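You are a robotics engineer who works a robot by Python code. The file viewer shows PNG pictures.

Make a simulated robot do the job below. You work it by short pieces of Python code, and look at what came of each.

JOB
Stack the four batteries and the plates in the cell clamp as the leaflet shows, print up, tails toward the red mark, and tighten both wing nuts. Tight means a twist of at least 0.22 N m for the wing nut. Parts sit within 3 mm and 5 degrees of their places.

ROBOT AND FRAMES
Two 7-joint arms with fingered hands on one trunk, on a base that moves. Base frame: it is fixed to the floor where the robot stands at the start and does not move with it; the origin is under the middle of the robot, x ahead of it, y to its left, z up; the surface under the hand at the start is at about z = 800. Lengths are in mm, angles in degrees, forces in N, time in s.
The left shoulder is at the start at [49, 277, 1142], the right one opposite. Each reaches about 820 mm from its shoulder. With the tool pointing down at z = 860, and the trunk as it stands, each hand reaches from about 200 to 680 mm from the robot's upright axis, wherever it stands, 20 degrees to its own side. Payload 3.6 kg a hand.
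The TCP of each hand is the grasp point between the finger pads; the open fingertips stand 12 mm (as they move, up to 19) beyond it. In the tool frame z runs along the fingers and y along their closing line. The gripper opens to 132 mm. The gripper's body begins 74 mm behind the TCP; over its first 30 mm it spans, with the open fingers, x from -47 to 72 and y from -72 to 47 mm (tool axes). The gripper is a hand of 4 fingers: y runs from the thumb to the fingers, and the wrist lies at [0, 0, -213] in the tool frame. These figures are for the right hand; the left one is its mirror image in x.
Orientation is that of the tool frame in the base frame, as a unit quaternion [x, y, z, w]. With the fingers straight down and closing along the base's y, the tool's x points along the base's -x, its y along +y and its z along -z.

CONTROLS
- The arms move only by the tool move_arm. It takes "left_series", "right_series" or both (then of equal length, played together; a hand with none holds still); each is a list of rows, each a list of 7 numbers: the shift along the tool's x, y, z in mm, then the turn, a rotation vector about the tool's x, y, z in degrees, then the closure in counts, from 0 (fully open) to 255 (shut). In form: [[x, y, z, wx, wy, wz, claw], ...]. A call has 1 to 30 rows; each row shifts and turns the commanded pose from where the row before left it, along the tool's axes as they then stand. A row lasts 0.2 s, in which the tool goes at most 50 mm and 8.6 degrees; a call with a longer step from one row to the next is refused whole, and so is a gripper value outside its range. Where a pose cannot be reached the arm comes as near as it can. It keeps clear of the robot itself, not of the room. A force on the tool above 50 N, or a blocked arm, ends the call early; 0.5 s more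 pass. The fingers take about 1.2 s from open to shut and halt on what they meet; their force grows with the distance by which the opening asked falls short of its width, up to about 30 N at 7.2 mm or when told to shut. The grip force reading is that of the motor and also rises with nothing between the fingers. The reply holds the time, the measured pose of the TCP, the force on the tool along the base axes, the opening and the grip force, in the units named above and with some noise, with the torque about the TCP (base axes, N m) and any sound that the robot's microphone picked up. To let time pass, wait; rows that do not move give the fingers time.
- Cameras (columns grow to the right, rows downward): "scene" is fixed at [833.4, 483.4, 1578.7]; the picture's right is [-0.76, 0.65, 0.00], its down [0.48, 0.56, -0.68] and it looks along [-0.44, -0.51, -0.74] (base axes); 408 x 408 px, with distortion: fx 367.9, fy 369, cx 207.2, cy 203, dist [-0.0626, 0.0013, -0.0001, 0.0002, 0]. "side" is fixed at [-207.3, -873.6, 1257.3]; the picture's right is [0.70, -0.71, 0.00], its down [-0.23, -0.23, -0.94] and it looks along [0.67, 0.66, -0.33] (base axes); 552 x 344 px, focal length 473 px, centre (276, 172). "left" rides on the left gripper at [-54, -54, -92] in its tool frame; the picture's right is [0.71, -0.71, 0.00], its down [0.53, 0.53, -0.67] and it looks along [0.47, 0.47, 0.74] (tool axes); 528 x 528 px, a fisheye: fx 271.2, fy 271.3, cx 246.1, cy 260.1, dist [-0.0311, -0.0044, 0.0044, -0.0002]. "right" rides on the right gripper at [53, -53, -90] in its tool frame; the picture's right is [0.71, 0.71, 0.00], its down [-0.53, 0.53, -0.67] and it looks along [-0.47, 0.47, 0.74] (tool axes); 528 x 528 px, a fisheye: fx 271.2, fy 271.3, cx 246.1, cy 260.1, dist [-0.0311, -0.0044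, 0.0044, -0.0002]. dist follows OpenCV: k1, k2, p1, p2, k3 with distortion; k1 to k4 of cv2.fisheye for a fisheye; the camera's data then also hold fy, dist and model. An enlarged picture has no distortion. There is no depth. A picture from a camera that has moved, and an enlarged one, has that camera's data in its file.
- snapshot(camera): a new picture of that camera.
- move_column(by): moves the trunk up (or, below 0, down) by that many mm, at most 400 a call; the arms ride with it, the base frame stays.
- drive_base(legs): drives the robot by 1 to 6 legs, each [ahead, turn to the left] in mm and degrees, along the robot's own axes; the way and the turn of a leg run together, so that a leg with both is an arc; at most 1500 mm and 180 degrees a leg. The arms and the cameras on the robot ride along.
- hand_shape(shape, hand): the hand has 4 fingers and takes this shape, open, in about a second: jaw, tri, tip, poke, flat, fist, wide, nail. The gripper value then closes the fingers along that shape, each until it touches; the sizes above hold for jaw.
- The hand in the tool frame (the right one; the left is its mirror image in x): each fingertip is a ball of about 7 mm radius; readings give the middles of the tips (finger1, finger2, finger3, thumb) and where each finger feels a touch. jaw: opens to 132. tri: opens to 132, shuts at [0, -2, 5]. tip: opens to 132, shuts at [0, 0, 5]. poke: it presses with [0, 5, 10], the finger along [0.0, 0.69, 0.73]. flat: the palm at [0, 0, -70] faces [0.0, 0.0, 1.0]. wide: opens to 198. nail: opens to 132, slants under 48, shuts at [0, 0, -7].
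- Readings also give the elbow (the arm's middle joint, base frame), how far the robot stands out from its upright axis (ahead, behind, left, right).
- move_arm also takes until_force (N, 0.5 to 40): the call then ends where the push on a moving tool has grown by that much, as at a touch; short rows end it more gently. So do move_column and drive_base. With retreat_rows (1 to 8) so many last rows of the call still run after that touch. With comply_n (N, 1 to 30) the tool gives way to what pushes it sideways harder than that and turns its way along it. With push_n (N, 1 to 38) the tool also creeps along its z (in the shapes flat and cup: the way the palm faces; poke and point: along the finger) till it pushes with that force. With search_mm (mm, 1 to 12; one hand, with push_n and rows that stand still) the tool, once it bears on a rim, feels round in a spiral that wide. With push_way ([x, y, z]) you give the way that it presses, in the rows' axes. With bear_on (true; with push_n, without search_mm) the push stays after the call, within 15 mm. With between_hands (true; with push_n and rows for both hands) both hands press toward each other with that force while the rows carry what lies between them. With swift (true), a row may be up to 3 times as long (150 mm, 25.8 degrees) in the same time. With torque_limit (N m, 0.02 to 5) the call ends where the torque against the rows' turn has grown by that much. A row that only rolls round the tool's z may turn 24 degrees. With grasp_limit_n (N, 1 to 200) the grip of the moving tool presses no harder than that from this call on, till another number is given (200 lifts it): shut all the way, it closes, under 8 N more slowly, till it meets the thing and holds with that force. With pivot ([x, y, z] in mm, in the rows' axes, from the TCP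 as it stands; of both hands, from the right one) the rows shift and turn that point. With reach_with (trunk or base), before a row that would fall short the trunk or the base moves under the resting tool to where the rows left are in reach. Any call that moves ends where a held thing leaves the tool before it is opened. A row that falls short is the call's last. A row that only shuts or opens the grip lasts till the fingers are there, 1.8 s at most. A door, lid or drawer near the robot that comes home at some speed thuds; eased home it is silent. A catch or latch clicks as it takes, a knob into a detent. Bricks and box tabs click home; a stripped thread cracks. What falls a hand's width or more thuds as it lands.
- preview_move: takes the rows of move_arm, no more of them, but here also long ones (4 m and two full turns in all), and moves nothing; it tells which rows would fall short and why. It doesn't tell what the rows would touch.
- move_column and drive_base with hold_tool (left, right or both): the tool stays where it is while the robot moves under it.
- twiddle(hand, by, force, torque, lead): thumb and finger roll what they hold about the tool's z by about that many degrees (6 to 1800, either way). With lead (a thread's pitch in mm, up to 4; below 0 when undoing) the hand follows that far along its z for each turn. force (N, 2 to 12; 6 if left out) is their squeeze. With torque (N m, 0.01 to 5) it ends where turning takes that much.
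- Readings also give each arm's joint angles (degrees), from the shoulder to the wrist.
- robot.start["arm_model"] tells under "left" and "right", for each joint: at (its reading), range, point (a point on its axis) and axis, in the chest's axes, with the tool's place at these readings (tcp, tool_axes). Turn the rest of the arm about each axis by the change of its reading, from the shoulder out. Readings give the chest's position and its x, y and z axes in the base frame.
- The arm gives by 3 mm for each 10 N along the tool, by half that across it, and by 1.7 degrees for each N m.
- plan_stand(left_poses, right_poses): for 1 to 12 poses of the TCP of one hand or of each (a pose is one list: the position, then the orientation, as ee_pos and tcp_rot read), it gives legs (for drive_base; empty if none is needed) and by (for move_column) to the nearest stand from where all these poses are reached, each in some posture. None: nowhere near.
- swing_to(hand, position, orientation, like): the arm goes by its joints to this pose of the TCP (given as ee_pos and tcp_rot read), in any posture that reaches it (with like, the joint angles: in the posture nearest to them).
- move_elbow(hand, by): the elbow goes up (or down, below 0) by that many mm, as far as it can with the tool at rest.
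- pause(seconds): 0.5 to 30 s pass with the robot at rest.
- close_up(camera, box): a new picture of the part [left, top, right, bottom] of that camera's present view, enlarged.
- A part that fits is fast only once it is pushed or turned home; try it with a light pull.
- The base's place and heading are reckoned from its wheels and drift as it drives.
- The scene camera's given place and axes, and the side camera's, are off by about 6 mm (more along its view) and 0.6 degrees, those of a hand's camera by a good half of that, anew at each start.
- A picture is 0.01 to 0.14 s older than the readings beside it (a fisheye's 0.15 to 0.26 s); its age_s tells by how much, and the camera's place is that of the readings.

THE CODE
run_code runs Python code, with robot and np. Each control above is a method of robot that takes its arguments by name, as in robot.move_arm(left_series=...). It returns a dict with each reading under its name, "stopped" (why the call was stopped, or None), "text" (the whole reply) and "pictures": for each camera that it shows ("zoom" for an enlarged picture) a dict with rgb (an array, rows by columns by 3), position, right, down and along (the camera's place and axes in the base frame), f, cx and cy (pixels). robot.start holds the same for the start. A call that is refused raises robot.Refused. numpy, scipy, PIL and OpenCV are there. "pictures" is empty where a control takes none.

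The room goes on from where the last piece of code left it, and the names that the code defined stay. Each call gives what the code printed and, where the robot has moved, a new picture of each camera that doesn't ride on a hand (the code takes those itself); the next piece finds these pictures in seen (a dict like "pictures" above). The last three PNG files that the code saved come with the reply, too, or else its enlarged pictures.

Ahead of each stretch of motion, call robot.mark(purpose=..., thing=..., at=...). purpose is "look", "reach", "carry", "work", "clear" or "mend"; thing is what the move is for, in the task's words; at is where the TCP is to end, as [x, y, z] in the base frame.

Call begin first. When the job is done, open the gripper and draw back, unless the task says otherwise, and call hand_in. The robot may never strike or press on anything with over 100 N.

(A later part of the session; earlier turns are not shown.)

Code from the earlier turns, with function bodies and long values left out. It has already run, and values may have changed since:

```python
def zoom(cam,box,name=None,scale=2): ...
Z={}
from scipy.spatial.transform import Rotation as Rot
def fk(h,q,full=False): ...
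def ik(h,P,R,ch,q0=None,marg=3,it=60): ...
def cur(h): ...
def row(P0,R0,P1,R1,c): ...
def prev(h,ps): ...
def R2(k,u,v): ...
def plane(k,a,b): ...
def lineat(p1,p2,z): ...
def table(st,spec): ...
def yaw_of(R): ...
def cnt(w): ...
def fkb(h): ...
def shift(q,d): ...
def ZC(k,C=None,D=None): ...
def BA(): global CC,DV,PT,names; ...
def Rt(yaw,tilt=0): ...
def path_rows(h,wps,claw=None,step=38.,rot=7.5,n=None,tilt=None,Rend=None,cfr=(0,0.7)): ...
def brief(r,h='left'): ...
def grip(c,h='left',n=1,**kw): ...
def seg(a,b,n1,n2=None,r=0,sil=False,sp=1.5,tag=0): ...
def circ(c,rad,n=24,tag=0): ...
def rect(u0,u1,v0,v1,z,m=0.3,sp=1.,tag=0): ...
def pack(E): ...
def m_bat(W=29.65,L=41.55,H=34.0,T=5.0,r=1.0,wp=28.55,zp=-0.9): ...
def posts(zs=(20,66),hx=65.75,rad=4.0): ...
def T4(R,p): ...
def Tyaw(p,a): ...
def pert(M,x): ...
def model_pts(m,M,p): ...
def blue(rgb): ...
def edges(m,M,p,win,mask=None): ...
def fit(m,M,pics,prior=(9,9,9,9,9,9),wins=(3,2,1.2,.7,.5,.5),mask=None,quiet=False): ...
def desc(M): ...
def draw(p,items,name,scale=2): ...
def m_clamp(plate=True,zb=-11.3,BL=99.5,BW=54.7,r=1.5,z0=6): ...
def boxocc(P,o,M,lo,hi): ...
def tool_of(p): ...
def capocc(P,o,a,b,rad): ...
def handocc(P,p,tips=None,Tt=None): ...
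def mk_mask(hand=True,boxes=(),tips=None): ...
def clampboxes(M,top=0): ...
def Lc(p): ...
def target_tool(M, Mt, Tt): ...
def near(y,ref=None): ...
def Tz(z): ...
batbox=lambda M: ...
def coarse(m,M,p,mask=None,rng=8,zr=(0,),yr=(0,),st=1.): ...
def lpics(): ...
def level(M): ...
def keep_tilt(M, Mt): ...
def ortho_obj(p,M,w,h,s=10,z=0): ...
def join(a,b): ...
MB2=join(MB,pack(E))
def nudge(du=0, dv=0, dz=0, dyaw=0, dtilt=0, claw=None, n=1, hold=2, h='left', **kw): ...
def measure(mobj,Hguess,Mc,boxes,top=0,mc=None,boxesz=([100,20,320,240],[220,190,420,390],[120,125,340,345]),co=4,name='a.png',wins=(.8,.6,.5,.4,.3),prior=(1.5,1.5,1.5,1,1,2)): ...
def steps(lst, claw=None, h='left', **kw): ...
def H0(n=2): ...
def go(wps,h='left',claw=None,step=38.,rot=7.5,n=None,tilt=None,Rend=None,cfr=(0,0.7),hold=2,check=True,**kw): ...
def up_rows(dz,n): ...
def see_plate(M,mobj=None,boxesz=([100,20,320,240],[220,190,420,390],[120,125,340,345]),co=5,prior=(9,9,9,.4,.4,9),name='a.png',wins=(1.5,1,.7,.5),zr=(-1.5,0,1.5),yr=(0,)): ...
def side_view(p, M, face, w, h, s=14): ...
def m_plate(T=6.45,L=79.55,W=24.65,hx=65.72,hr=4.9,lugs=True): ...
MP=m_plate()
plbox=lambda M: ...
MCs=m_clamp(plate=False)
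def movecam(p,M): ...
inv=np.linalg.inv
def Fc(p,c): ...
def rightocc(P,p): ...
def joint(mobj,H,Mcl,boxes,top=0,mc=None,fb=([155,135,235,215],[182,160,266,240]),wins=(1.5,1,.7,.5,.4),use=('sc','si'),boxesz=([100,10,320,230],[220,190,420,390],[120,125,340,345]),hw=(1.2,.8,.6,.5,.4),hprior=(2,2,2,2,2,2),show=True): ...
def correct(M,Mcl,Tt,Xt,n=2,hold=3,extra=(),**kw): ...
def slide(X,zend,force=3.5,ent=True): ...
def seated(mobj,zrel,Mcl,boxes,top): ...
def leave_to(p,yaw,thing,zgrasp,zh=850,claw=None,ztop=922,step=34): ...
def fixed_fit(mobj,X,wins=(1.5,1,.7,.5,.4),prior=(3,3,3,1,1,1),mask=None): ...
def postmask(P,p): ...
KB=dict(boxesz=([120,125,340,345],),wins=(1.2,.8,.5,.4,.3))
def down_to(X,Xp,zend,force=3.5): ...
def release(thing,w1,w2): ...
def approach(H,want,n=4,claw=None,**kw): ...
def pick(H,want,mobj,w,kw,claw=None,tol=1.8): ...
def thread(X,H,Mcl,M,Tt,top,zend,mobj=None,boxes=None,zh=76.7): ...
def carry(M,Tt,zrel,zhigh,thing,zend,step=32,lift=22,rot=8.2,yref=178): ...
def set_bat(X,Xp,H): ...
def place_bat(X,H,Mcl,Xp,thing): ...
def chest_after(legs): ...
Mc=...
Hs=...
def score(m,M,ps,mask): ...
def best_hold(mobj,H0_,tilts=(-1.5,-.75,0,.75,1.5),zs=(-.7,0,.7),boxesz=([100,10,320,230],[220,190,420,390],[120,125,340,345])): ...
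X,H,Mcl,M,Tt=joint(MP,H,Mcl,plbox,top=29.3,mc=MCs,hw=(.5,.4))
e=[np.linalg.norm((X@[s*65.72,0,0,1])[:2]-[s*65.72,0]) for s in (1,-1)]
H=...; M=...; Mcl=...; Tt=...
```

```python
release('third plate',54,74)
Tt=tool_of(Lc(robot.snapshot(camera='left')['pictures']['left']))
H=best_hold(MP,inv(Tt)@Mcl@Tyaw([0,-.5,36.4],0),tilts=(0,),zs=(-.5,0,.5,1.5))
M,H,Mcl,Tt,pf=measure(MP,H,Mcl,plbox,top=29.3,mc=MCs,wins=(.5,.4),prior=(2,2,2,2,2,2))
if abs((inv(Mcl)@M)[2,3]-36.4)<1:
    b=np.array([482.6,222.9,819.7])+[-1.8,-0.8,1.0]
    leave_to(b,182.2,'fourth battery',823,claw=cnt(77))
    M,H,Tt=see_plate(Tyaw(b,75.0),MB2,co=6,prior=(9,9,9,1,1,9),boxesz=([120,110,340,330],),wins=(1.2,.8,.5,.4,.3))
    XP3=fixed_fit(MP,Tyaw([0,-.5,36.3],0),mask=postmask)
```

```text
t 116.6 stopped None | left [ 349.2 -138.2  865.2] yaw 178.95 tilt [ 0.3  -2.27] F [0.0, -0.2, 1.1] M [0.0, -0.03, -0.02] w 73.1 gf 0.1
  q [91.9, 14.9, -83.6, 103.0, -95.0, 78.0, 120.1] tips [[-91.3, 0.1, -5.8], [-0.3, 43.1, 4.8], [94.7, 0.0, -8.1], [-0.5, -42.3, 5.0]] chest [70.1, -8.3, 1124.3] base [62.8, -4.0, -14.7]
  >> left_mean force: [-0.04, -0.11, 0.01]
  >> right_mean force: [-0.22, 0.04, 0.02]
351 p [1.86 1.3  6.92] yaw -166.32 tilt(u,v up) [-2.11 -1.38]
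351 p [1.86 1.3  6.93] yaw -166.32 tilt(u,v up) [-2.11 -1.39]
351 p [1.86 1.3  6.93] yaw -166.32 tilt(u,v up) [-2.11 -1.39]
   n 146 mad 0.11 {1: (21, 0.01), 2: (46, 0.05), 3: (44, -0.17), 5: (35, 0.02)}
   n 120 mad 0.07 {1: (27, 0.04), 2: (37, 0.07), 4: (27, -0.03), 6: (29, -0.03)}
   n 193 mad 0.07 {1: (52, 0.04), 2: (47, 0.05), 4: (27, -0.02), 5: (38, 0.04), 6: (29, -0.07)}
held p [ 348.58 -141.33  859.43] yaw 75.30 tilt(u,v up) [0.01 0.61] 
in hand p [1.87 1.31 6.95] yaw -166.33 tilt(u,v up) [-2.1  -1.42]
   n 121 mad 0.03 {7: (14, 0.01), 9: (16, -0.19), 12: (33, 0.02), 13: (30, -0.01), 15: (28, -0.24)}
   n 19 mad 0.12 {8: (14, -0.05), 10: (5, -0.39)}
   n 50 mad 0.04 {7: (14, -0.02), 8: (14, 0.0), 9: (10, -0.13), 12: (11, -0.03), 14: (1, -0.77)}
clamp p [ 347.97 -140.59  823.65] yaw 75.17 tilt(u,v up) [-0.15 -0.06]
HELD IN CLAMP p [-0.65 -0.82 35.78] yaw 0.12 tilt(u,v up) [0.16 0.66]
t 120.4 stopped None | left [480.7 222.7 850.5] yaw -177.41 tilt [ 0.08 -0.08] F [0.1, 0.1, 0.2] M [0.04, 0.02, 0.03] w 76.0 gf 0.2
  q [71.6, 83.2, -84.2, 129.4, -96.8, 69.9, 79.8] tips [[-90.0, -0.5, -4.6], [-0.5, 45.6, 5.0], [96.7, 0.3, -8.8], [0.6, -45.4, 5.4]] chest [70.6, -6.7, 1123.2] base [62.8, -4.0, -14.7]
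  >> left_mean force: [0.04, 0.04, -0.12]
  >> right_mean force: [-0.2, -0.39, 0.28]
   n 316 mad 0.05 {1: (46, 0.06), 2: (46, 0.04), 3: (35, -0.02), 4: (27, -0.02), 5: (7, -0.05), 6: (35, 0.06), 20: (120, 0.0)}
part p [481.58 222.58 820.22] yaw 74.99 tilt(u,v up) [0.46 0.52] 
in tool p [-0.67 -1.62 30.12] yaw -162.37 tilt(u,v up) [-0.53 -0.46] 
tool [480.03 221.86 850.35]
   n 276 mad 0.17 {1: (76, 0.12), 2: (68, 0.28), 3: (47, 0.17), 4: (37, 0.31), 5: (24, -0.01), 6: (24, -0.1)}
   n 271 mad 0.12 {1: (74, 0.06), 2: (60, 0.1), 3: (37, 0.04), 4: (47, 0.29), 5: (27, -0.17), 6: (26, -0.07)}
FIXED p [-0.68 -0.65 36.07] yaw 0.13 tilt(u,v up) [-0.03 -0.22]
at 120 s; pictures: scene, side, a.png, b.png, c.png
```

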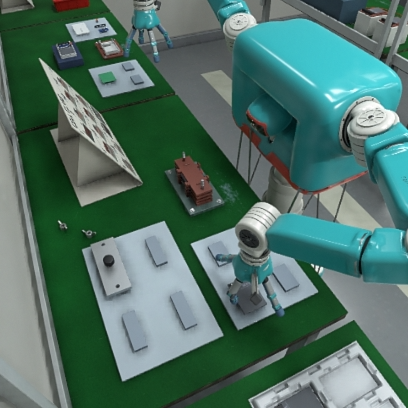

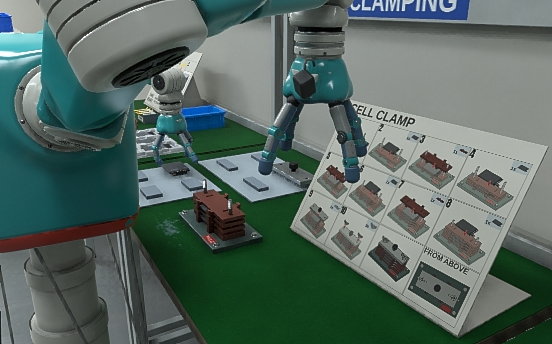

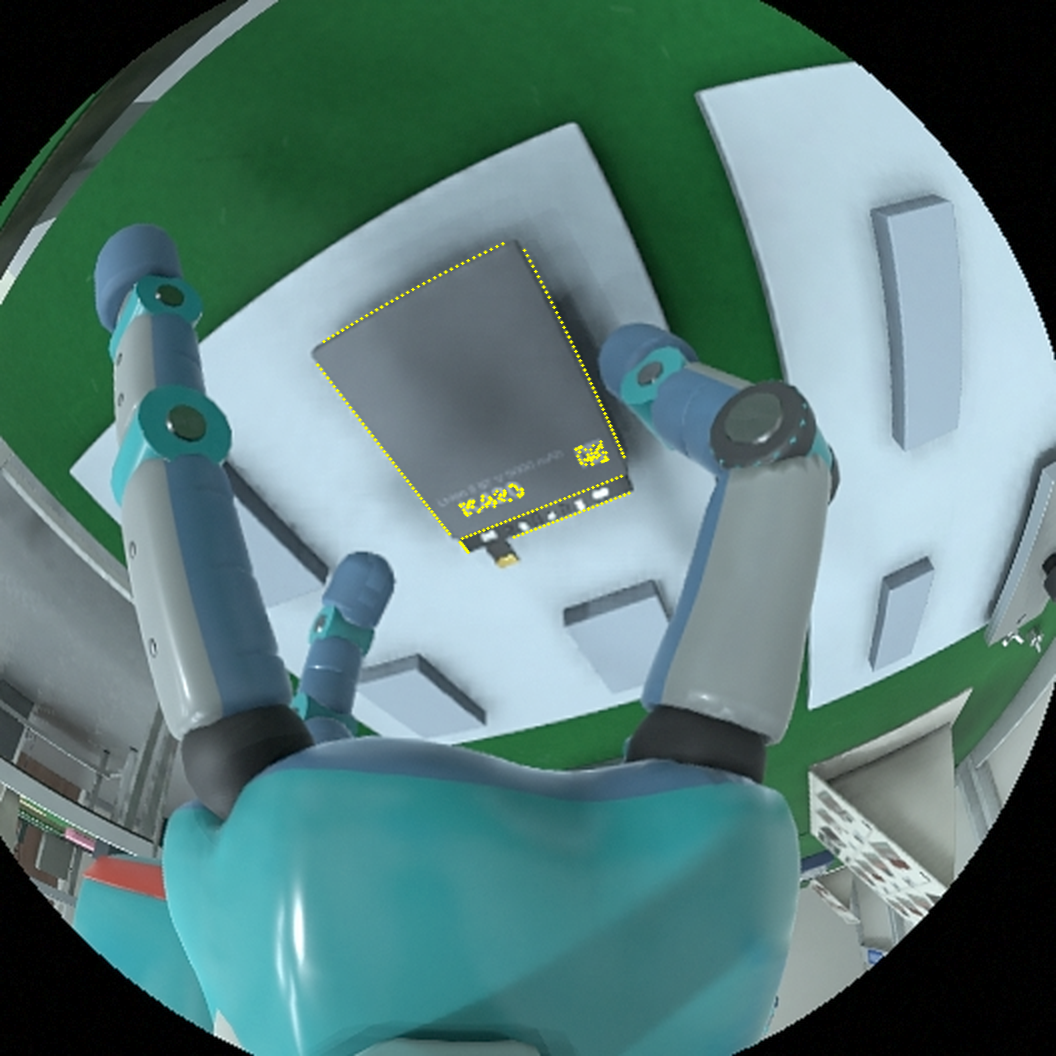

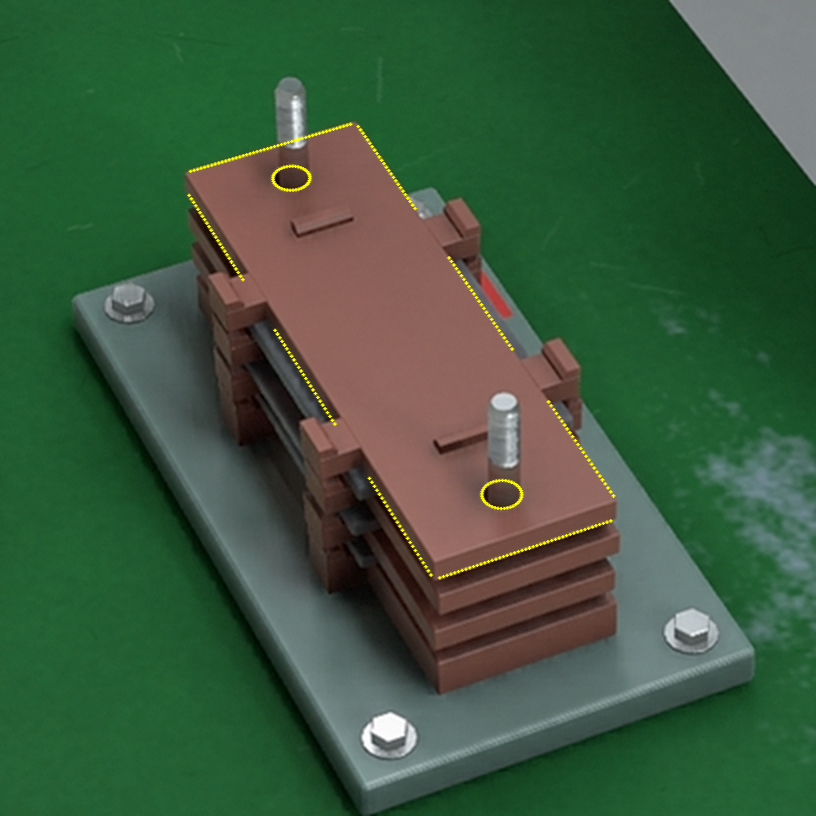

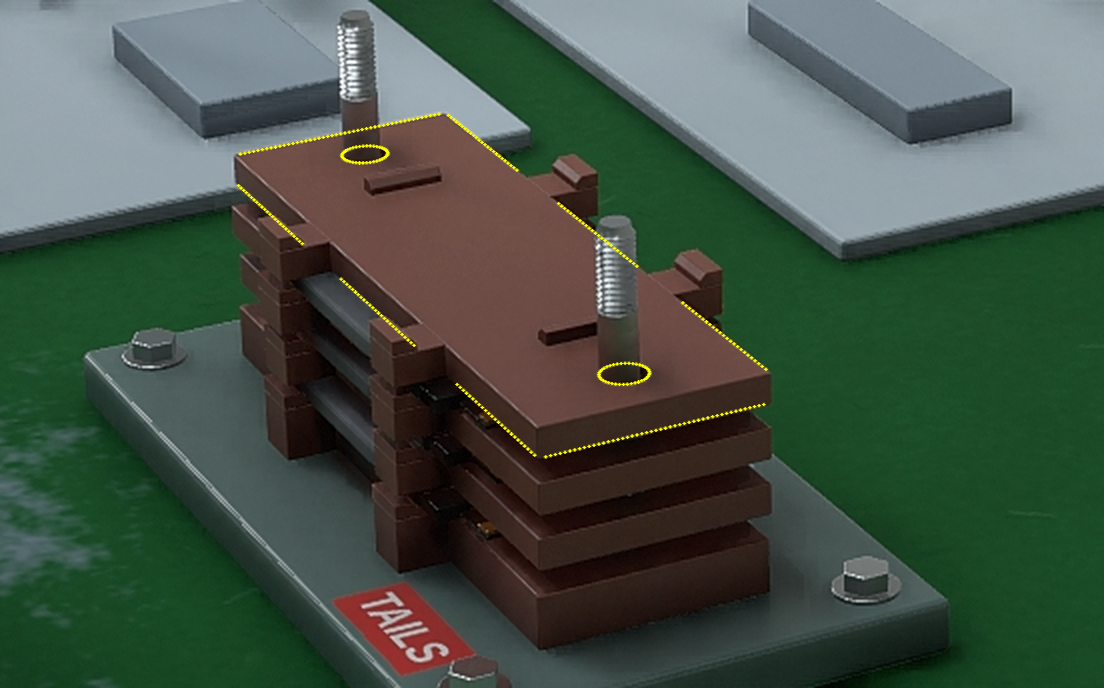

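```python
import inspect
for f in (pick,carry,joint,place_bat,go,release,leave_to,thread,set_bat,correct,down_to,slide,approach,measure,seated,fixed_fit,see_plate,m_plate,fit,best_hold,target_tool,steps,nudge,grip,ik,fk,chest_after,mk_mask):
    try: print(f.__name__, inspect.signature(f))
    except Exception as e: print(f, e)
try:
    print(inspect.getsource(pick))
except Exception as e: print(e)
M,H,Tt=pick(H,np.array([0.4,0.5,2.7]),MB2,53,KB,claw=cnt(76))
```

```text
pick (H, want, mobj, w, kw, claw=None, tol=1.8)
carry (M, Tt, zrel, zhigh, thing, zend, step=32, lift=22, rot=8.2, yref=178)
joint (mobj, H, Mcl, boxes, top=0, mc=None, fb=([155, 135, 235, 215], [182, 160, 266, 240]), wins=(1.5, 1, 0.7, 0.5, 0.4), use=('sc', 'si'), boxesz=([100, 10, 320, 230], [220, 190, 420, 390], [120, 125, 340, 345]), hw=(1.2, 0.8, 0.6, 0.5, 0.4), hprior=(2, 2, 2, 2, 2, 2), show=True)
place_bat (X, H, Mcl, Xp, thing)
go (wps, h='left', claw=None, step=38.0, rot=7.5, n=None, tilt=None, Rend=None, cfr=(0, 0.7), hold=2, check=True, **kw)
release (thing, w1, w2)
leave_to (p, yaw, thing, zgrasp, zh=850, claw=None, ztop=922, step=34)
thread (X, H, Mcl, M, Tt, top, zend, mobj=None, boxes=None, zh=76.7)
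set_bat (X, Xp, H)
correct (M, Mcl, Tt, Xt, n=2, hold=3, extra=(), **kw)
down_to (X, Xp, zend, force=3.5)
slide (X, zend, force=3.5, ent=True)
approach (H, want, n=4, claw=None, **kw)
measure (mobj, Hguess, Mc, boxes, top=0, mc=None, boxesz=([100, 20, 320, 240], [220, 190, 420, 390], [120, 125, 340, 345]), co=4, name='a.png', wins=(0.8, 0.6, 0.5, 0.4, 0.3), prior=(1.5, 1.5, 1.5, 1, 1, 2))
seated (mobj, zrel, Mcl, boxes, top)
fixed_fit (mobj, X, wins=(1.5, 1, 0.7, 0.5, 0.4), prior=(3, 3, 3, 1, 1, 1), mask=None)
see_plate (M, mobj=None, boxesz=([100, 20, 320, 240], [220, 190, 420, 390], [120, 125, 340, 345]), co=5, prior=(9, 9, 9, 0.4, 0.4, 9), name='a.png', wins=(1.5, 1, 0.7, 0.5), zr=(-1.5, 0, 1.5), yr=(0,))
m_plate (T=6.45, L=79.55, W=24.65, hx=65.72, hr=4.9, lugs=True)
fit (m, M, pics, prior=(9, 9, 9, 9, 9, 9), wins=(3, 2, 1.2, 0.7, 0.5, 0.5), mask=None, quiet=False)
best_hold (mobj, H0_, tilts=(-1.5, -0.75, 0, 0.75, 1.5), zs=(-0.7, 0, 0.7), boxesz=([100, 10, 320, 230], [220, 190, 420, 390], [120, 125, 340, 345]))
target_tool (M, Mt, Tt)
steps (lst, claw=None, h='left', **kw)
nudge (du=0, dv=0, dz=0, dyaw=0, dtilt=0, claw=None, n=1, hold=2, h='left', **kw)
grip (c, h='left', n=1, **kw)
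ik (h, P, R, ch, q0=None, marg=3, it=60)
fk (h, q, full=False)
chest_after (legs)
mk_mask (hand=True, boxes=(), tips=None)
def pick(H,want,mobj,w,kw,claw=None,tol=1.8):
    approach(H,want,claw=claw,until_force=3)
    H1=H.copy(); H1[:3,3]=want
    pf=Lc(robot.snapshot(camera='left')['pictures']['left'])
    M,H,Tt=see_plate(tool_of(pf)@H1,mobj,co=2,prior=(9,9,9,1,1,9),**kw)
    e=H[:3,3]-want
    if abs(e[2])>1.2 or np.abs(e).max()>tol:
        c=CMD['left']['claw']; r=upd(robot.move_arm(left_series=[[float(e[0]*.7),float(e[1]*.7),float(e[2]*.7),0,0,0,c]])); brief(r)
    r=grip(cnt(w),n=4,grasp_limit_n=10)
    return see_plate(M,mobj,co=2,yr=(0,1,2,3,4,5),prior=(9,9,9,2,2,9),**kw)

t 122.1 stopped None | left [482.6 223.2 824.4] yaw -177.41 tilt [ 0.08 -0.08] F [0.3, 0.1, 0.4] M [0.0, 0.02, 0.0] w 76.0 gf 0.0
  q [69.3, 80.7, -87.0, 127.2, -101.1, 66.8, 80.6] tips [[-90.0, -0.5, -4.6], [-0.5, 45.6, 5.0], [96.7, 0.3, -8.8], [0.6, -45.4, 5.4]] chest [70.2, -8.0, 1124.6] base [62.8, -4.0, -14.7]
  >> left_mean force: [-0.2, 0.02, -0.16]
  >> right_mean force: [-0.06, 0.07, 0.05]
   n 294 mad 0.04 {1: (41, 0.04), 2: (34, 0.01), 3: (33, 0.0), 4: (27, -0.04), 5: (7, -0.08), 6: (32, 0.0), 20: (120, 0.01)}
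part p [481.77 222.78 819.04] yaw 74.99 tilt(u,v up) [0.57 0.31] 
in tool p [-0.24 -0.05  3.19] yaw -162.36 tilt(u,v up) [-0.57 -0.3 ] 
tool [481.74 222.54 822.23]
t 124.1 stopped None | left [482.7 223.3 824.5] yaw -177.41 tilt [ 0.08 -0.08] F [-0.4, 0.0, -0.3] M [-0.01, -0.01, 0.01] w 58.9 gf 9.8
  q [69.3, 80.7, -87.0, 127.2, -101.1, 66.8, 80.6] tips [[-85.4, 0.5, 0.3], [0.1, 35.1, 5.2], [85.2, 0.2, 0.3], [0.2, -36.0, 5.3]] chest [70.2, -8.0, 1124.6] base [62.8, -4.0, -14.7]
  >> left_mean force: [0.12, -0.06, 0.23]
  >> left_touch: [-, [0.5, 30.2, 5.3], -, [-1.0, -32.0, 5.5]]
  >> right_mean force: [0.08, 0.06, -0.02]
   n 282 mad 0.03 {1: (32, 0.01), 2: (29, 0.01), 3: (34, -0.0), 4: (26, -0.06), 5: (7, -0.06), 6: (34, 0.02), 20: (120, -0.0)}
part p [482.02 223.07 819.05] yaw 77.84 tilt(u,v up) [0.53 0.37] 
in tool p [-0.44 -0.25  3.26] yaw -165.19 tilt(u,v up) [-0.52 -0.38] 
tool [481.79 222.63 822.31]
at 124 s; pictures: scene, side, a.png
```

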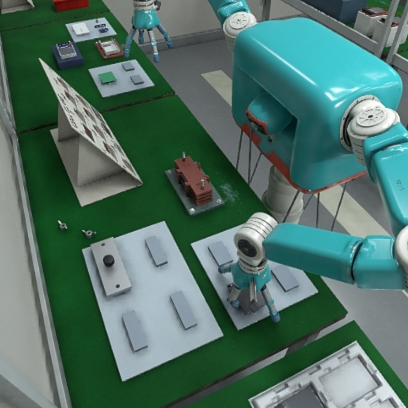

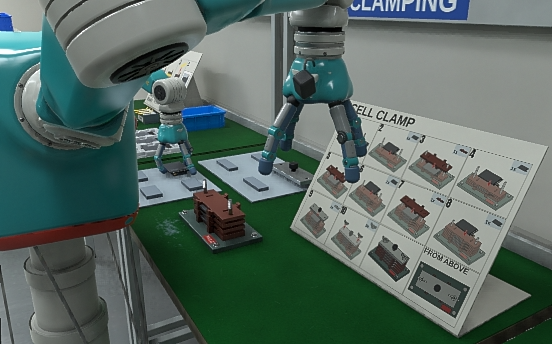

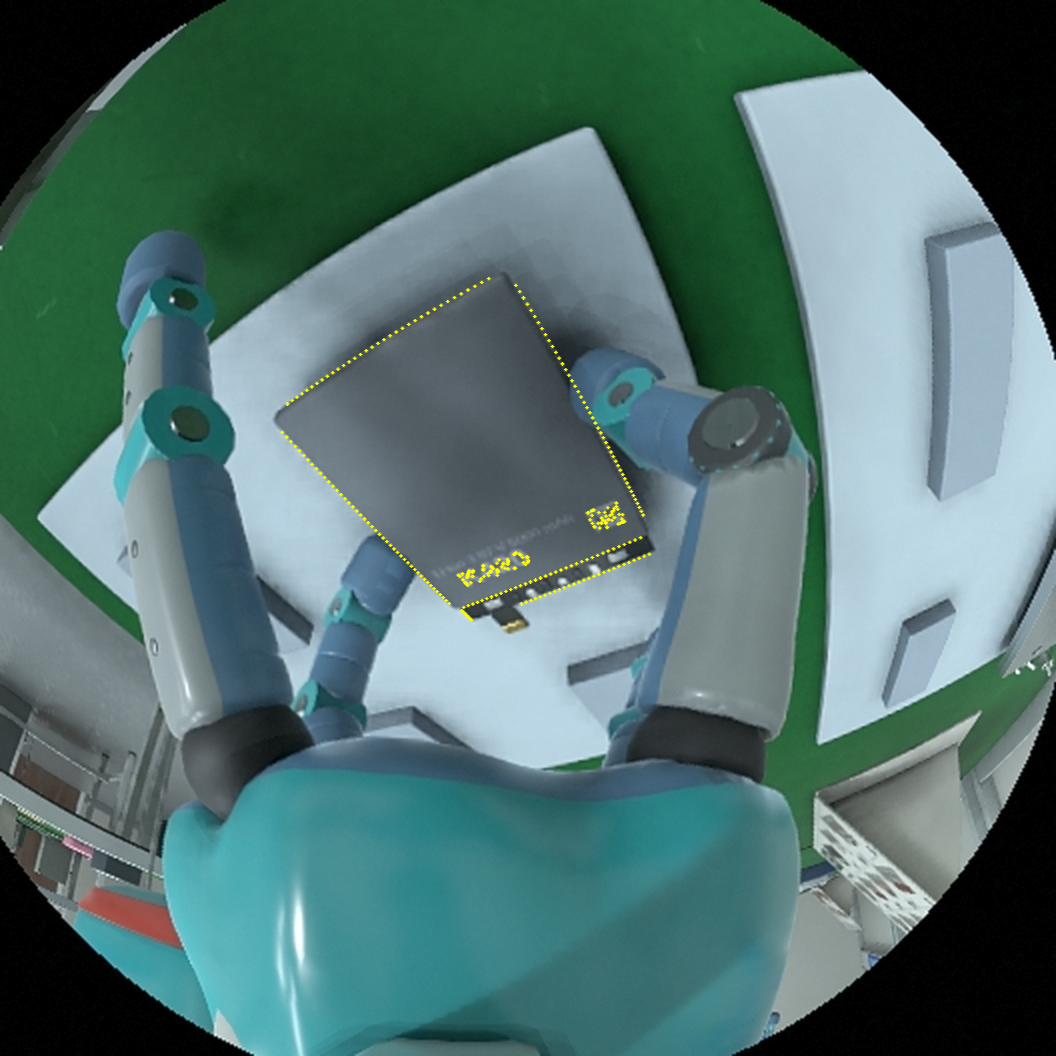

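```python
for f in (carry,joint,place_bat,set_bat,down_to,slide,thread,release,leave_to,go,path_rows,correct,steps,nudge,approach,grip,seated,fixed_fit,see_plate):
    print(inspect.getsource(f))
Mc=Tyaw([347.8,-140.3,823.3],75.1)
carry(M,Tt,80,918,'fourth battery',867)
X,H,Mcl,M,Tt=joint(MB2,H,Mc,batbox,top=36.1,hw=(1.2,.8,.5,.4,.3),hprior=(1.5,1.5,1.5,1,1,2),mc=MCs)
```

```text
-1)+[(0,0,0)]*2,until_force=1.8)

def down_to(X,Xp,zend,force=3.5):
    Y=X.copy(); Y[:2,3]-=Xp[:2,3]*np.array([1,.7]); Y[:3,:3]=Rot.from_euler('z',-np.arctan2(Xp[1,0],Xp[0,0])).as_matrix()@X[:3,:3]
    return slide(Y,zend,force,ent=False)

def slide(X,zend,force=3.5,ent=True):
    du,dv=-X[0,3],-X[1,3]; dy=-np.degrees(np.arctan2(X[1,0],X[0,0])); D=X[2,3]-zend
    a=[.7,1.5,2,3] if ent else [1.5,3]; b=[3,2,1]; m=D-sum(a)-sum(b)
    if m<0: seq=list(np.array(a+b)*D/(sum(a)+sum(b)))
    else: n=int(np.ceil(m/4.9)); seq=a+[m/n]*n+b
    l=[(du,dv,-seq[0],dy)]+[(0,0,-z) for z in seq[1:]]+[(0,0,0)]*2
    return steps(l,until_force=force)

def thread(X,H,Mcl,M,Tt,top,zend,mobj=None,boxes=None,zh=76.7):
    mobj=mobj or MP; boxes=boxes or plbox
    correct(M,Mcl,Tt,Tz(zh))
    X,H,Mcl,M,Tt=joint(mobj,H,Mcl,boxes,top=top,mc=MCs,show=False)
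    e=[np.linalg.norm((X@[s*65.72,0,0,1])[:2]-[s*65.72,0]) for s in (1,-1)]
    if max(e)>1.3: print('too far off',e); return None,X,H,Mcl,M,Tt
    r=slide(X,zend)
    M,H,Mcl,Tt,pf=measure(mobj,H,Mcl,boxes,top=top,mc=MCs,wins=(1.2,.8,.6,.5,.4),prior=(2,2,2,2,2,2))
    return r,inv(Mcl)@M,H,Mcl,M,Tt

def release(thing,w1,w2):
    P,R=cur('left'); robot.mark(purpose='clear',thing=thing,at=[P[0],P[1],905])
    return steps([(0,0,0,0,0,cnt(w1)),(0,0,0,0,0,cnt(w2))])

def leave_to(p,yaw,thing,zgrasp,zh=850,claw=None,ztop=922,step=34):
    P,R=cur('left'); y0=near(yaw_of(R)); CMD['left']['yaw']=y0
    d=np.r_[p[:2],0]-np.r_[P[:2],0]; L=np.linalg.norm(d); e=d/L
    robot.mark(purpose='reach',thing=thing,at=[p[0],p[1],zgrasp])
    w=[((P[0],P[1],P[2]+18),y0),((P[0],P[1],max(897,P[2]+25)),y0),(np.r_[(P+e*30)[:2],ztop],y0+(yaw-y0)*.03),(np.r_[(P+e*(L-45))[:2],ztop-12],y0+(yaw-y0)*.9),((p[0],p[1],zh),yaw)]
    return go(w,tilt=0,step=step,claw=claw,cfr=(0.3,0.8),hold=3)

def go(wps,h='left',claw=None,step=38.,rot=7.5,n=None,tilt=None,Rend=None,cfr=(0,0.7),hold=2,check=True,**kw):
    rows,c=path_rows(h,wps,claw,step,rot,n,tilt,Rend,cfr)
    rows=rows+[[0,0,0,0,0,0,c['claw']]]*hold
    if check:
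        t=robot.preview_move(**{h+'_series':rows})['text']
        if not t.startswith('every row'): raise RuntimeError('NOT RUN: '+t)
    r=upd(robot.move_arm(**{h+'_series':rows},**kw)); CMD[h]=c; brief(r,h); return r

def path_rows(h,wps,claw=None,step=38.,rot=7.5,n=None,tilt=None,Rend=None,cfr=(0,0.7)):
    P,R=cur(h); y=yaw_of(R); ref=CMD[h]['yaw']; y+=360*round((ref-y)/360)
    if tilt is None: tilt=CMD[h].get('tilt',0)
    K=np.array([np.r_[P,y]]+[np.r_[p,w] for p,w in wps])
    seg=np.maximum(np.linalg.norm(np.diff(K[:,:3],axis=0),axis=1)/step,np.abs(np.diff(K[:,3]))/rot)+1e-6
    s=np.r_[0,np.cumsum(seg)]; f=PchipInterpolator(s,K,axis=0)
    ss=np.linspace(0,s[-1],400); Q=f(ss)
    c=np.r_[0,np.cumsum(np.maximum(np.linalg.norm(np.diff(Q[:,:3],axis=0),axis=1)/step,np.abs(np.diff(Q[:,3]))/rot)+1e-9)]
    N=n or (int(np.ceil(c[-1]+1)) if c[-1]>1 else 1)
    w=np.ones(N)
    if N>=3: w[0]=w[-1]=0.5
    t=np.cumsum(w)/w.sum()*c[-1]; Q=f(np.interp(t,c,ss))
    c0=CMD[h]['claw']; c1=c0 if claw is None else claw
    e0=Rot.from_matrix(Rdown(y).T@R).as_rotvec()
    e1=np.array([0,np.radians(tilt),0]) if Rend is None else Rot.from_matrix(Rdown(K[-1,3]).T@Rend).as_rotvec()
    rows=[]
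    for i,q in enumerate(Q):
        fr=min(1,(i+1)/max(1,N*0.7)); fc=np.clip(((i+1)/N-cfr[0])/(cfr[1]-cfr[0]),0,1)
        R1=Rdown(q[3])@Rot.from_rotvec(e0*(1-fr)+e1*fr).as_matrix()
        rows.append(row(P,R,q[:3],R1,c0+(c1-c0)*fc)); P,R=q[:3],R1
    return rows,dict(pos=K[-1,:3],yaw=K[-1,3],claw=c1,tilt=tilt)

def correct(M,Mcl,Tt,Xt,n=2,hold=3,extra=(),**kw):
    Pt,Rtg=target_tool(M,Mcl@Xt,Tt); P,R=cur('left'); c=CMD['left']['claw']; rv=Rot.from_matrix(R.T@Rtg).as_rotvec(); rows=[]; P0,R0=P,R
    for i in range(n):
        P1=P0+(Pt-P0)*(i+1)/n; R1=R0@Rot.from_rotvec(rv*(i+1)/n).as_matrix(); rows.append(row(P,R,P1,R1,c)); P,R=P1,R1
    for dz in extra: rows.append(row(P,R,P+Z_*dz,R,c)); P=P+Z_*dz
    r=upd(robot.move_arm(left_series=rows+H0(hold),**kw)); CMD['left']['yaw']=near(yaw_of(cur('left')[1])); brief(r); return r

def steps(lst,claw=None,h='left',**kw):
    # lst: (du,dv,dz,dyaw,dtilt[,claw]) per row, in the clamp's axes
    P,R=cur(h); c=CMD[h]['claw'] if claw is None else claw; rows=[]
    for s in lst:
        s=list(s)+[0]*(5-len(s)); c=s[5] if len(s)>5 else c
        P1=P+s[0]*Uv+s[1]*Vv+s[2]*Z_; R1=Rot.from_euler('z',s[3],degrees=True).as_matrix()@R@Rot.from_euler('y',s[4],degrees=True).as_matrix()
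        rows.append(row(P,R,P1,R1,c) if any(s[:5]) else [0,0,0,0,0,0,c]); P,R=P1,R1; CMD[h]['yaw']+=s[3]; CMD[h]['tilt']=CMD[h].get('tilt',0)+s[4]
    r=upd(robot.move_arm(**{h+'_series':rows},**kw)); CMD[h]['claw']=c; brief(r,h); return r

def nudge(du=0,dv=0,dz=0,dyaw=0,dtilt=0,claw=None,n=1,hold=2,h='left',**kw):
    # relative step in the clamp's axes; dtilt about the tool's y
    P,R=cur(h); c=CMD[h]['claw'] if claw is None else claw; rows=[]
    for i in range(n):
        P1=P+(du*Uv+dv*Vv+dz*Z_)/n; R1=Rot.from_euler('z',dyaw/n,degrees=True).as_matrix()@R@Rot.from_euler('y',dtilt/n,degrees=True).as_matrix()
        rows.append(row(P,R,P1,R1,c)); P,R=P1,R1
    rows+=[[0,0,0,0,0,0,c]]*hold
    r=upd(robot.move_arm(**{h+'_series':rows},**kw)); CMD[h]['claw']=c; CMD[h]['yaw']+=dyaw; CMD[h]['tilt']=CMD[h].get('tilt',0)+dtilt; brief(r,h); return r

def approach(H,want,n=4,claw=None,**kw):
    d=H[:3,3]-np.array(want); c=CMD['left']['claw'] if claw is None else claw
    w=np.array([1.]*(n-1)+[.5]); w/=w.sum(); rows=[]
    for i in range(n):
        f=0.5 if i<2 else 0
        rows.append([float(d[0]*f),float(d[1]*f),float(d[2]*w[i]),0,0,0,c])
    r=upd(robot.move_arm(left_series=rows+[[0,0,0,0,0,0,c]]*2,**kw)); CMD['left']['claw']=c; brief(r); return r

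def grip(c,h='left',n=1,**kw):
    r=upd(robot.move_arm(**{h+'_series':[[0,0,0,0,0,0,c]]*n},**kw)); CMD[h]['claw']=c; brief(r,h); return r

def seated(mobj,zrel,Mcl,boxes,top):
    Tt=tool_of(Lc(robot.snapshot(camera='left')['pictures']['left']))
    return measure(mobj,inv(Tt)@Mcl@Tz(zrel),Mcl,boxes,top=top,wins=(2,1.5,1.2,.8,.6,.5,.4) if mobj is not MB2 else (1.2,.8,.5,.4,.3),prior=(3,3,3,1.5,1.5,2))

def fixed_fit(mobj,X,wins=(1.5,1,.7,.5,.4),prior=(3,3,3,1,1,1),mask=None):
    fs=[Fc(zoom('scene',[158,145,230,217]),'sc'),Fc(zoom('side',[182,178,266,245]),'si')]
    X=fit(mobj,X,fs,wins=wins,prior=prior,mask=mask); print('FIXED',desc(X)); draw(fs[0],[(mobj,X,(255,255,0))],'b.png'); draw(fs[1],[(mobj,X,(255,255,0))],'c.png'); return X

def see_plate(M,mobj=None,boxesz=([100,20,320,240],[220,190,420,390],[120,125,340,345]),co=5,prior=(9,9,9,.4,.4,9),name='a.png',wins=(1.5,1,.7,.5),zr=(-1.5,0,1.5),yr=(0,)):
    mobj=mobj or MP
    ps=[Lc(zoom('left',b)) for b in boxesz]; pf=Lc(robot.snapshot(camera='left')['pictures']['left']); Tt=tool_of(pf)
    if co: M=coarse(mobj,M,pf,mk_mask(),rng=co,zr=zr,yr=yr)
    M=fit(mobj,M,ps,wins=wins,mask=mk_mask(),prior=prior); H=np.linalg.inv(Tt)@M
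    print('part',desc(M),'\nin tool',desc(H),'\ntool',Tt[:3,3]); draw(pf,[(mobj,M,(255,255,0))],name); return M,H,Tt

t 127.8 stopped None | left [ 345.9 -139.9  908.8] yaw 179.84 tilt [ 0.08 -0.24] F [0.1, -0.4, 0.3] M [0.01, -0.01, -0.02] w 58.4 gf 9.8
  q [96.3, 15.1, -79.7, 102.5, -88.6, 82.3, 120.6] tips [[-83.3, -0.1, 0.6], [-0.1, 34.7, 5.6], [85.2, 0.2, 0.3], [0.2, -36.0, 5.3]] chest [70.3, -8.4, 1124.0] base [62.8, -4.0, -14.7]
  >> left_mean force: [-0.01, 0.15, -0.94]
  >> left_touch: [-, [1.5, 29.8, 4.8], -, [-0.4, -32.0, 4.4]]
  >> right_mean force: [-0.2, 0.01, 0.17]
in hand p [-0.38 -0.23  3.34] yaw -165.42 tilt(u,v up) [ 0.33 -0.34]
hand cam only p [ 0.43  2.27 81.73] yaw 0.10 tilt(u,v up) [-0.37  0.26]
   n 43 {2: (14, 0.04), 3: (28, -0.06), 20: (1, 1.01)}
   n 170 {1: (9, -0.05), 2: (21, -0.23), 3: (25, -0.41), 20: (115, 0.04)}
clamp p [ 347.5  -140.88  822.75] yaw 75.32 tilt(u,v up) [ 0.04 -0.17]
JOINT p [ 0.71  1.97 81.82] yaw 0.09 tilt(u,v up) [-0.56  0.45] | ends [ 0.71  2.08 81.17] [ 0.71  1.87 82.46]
at 128 s; pictures: scene, side, a.png, b.png, c.png
```

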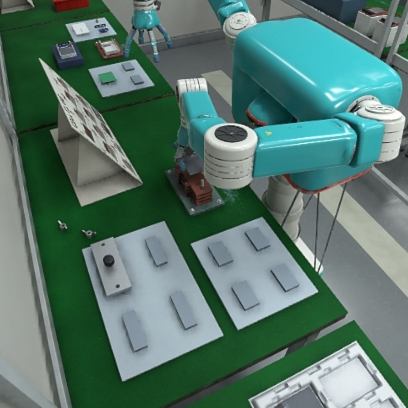

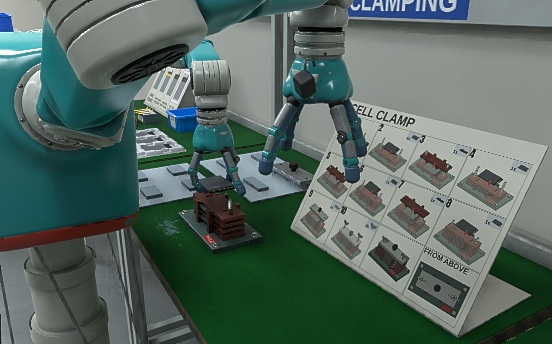

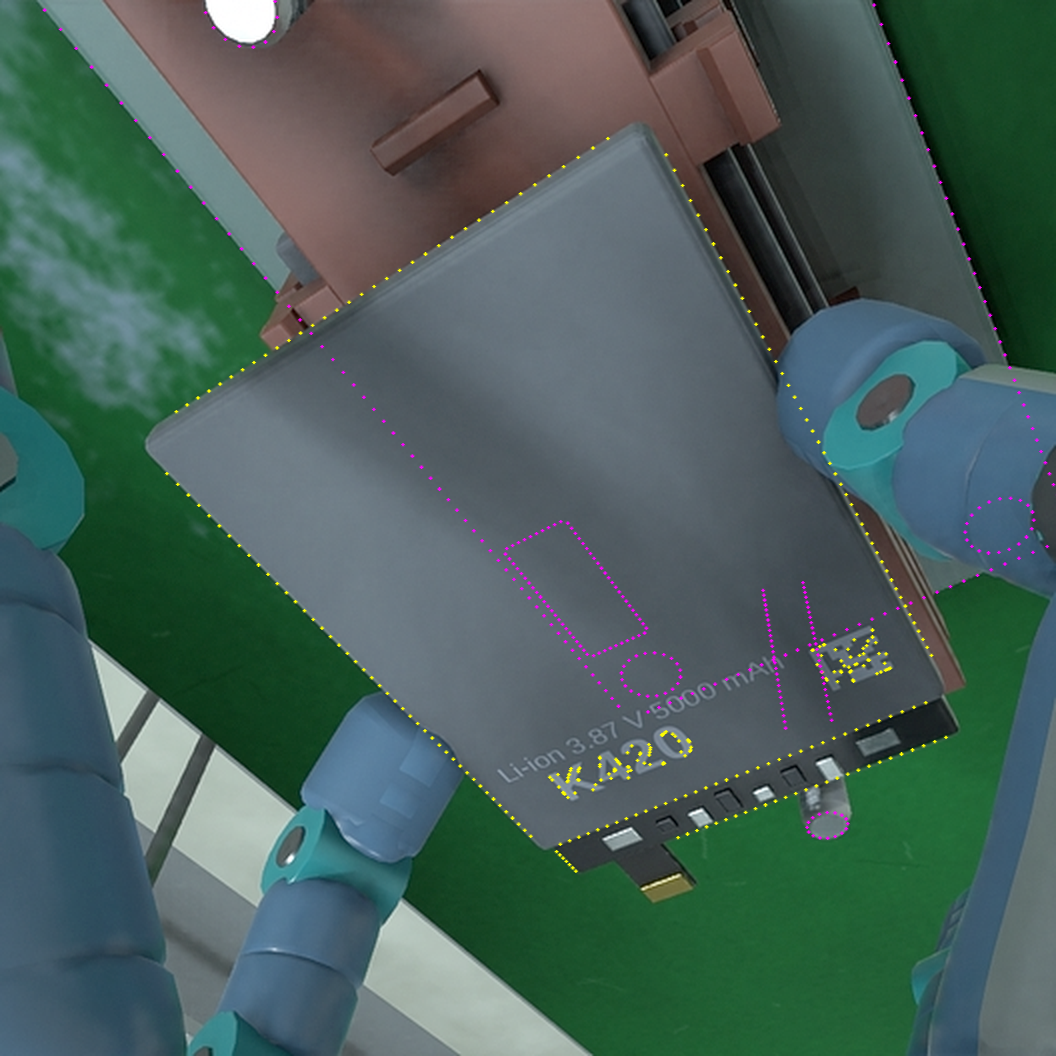

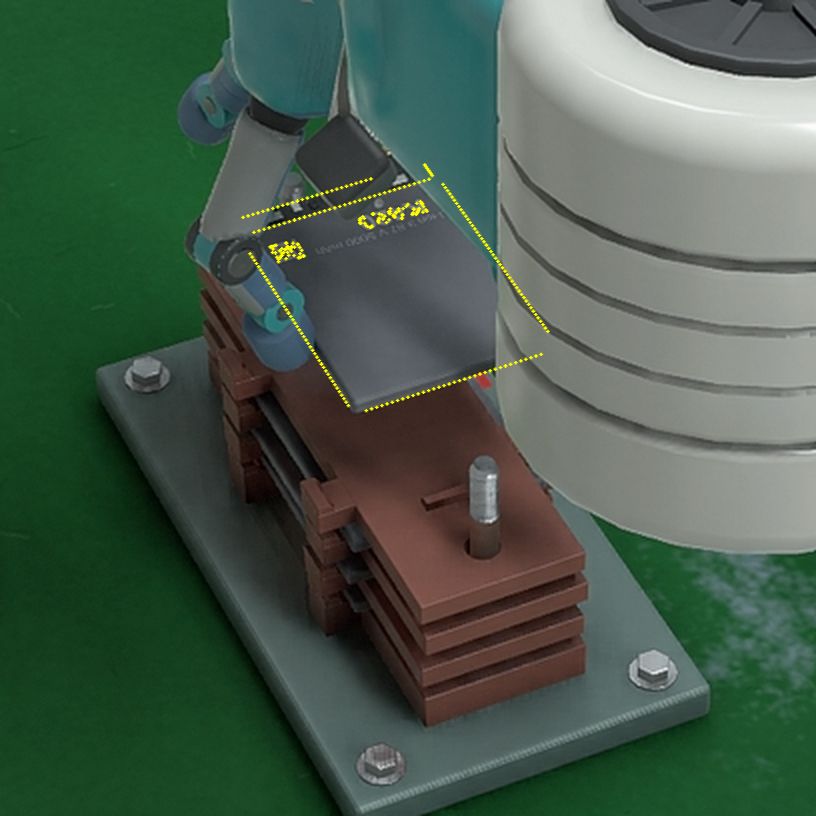

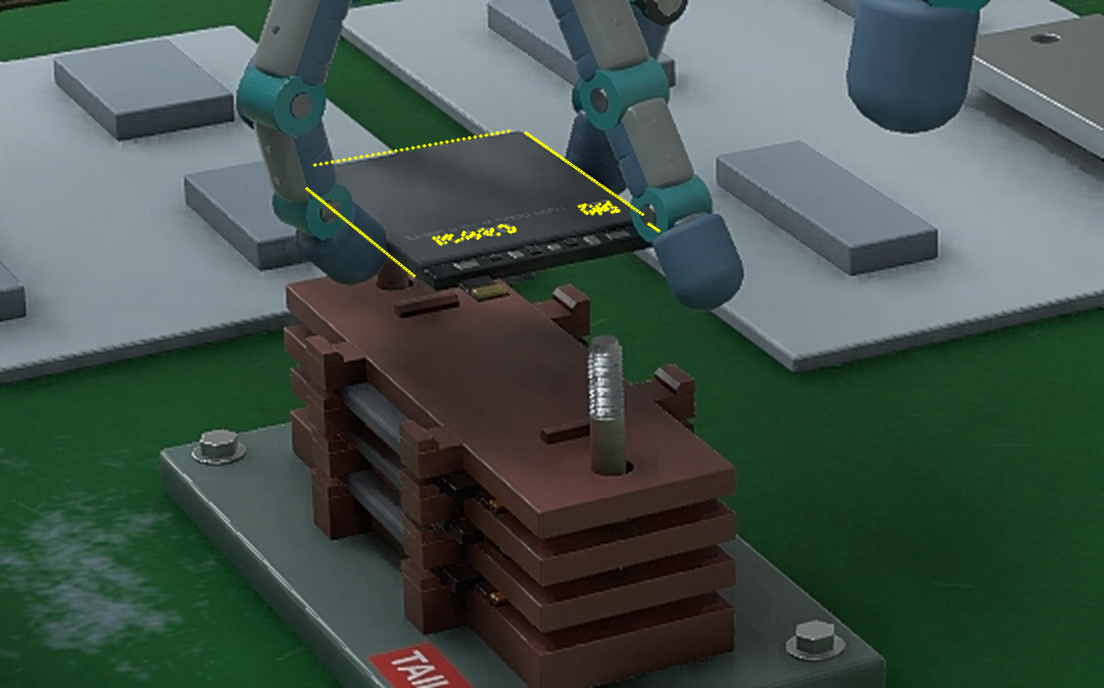

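```python
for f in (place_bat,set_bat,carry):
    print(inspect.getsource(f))
res=place_bat(X,H,Mcl,XP3,'fourth battery')
```

```text
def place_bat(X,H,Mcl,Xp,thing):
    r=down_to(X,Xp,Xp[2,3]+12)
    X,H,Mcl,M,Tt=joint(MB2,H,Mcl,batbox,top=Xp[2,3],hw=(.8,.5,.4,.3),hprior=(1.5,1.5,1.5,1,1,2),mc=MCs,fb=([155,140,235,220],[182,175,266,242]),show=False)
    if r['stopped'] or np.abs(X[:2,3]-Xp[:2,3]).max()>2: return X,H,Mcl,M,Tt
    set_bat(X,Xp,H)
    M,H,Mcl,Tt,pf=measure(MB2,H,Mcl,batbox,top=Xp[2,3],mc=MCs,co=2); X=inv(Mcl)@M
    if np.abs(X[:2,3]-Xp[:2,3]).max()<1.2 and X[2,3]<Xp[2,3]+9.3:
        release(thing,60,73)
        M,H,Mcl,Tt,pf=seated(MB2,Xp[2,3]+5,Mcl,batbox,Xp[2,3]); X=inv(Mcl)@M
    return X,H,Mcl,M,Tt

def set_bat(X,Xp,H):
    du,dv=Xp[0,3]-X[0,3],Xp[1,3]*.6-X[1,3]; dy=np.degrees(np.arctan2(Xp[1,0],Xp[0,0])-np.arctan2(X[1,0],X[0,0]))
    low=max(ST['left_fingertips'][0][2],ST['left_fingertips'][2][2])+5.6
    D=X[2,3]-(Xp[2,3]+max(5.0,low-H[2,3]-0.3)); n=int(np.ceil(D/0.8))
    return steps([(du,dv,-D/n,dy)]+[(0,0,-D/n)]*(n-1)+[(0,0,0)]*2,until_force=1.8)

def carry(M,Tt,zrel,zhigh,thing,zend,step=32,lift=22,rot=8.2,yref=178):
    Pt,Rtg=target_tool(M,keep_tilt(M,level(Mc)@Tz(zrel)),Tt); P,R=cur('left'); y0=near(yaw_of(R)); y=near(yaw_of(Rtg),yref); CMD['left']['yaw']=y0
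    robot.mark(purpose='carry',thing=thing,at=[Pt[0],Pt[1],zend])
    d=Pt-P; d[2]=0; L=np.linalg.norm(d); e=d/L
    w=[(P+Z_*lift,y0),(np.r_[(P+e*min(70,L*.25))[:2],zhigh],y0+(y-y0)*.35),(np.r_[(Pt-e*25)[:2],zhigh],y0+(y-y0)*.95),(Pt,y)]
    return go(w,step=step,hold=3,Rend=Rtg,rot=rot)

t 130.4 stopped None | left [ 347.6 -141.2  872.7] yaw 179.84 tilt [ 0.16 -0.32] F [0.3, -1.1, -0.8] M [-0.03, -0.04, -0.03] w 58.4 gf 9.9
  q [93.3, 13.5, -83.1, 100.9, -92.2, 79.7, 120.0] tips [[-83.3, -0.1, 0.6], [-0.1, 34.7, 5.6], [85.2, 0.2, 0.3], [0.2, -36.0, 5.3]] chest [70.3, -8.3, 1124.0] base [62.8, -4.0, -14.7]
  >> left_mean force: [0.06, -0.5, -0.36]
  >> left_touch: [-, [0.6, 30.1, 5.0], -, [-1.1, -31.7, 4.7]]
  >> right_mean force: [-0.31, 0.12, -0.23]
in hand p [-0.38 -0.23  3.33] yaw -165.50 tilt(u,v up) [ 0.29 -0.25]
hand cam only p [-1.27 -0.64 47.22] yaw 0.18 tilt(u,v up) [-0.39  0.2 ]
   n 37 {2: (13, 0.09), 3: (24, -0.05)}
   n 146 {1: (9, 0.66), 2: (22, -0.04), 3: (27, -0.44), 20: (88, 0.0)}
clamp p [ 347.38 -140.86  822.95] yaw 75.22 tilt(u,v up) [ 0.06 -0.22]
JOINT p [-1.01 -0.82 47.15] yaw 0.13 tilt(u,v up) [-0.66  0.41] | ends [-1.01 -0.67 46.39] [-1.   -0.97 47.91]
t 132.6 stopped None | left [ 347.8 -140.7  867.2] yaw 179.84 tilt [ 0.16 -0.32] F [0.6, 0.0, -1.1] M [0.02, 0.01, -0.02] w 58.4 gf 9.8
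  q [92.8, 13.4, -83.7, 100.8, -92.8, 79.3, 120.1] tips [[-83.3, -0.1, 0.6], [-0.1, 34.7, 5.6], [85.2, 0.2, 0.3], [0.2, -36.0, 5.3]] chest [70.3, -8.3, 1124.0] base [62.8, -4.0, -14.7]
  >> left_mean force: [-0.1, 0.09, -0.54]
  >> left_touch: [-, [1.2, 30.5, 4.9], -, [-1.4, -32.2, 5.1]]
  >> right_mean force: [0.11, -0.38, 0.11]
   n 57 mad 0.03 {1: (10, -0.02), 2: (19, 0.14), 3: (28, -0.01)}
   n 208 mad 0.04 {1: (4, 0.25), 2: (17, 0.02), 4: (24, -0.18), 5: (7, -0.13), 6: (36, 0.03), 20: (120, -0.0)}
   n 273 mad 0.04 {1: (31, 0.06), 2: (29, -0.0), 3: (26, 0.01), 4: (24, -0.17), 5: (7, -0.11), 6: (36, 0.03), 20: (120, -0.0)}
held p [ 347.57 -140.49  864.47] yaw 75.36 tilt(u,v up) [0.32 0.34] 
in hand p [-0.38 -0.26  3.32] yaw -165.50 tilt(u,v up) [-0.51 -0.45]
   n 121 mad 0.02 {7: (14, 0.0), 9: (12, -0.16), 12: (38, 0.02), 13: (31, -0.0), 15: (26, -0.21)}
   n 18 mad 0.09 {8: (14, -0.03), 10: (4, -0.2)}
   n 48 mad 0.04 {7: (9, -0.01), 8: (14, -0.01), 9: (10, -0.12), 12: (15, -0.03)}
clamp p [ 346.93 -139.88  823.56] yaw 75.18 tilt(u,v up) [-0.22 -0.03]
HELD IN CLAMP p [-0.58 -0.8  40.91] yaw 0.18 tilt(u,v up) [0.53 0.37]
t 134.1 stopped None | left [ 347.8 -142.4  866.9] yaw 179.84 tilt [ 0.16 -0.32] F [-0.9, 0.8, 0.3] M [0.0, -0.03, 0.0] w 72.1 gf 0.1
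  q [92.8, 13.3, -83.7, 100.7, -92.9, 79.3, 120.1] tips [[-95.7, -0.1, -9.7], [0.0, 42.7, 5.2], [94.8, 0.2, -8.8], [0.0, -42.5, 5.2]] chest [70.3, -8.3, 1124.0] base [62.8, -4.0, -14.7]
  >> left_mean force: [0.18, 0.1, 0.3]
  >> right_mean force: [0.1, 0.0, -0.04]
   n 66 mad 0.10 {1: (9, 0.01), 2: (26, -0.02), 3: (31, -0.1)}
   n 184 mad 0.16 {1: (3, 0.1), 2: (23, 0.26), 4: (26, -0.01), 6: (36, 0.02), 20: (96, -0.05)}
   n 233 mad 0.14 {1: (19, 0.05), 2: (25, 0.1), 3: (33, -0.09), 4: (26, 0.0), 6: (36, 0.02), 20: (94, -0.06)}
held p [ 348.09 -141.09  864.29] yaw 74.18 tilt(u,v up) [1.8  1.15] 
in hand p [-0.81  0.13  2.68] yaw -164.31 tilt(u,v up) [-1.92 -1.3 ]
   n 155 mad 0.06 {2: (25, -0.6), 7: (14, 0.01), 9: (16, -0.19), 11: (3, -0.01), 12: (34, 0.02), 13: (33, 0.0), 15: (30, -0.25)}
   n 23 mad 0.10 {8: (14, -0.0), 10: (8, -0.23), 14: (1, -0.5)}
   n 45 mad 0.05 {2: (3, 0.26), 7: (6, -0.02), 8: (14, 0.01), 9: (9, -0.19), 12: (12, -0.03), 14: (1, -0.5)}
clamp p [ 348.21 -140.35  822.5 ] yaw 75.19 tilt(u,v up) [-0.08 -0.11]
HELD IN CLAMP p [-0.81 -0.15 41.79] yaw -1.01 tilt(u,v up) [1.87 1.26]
at 134 s; pictures: scene, side, a.png
```

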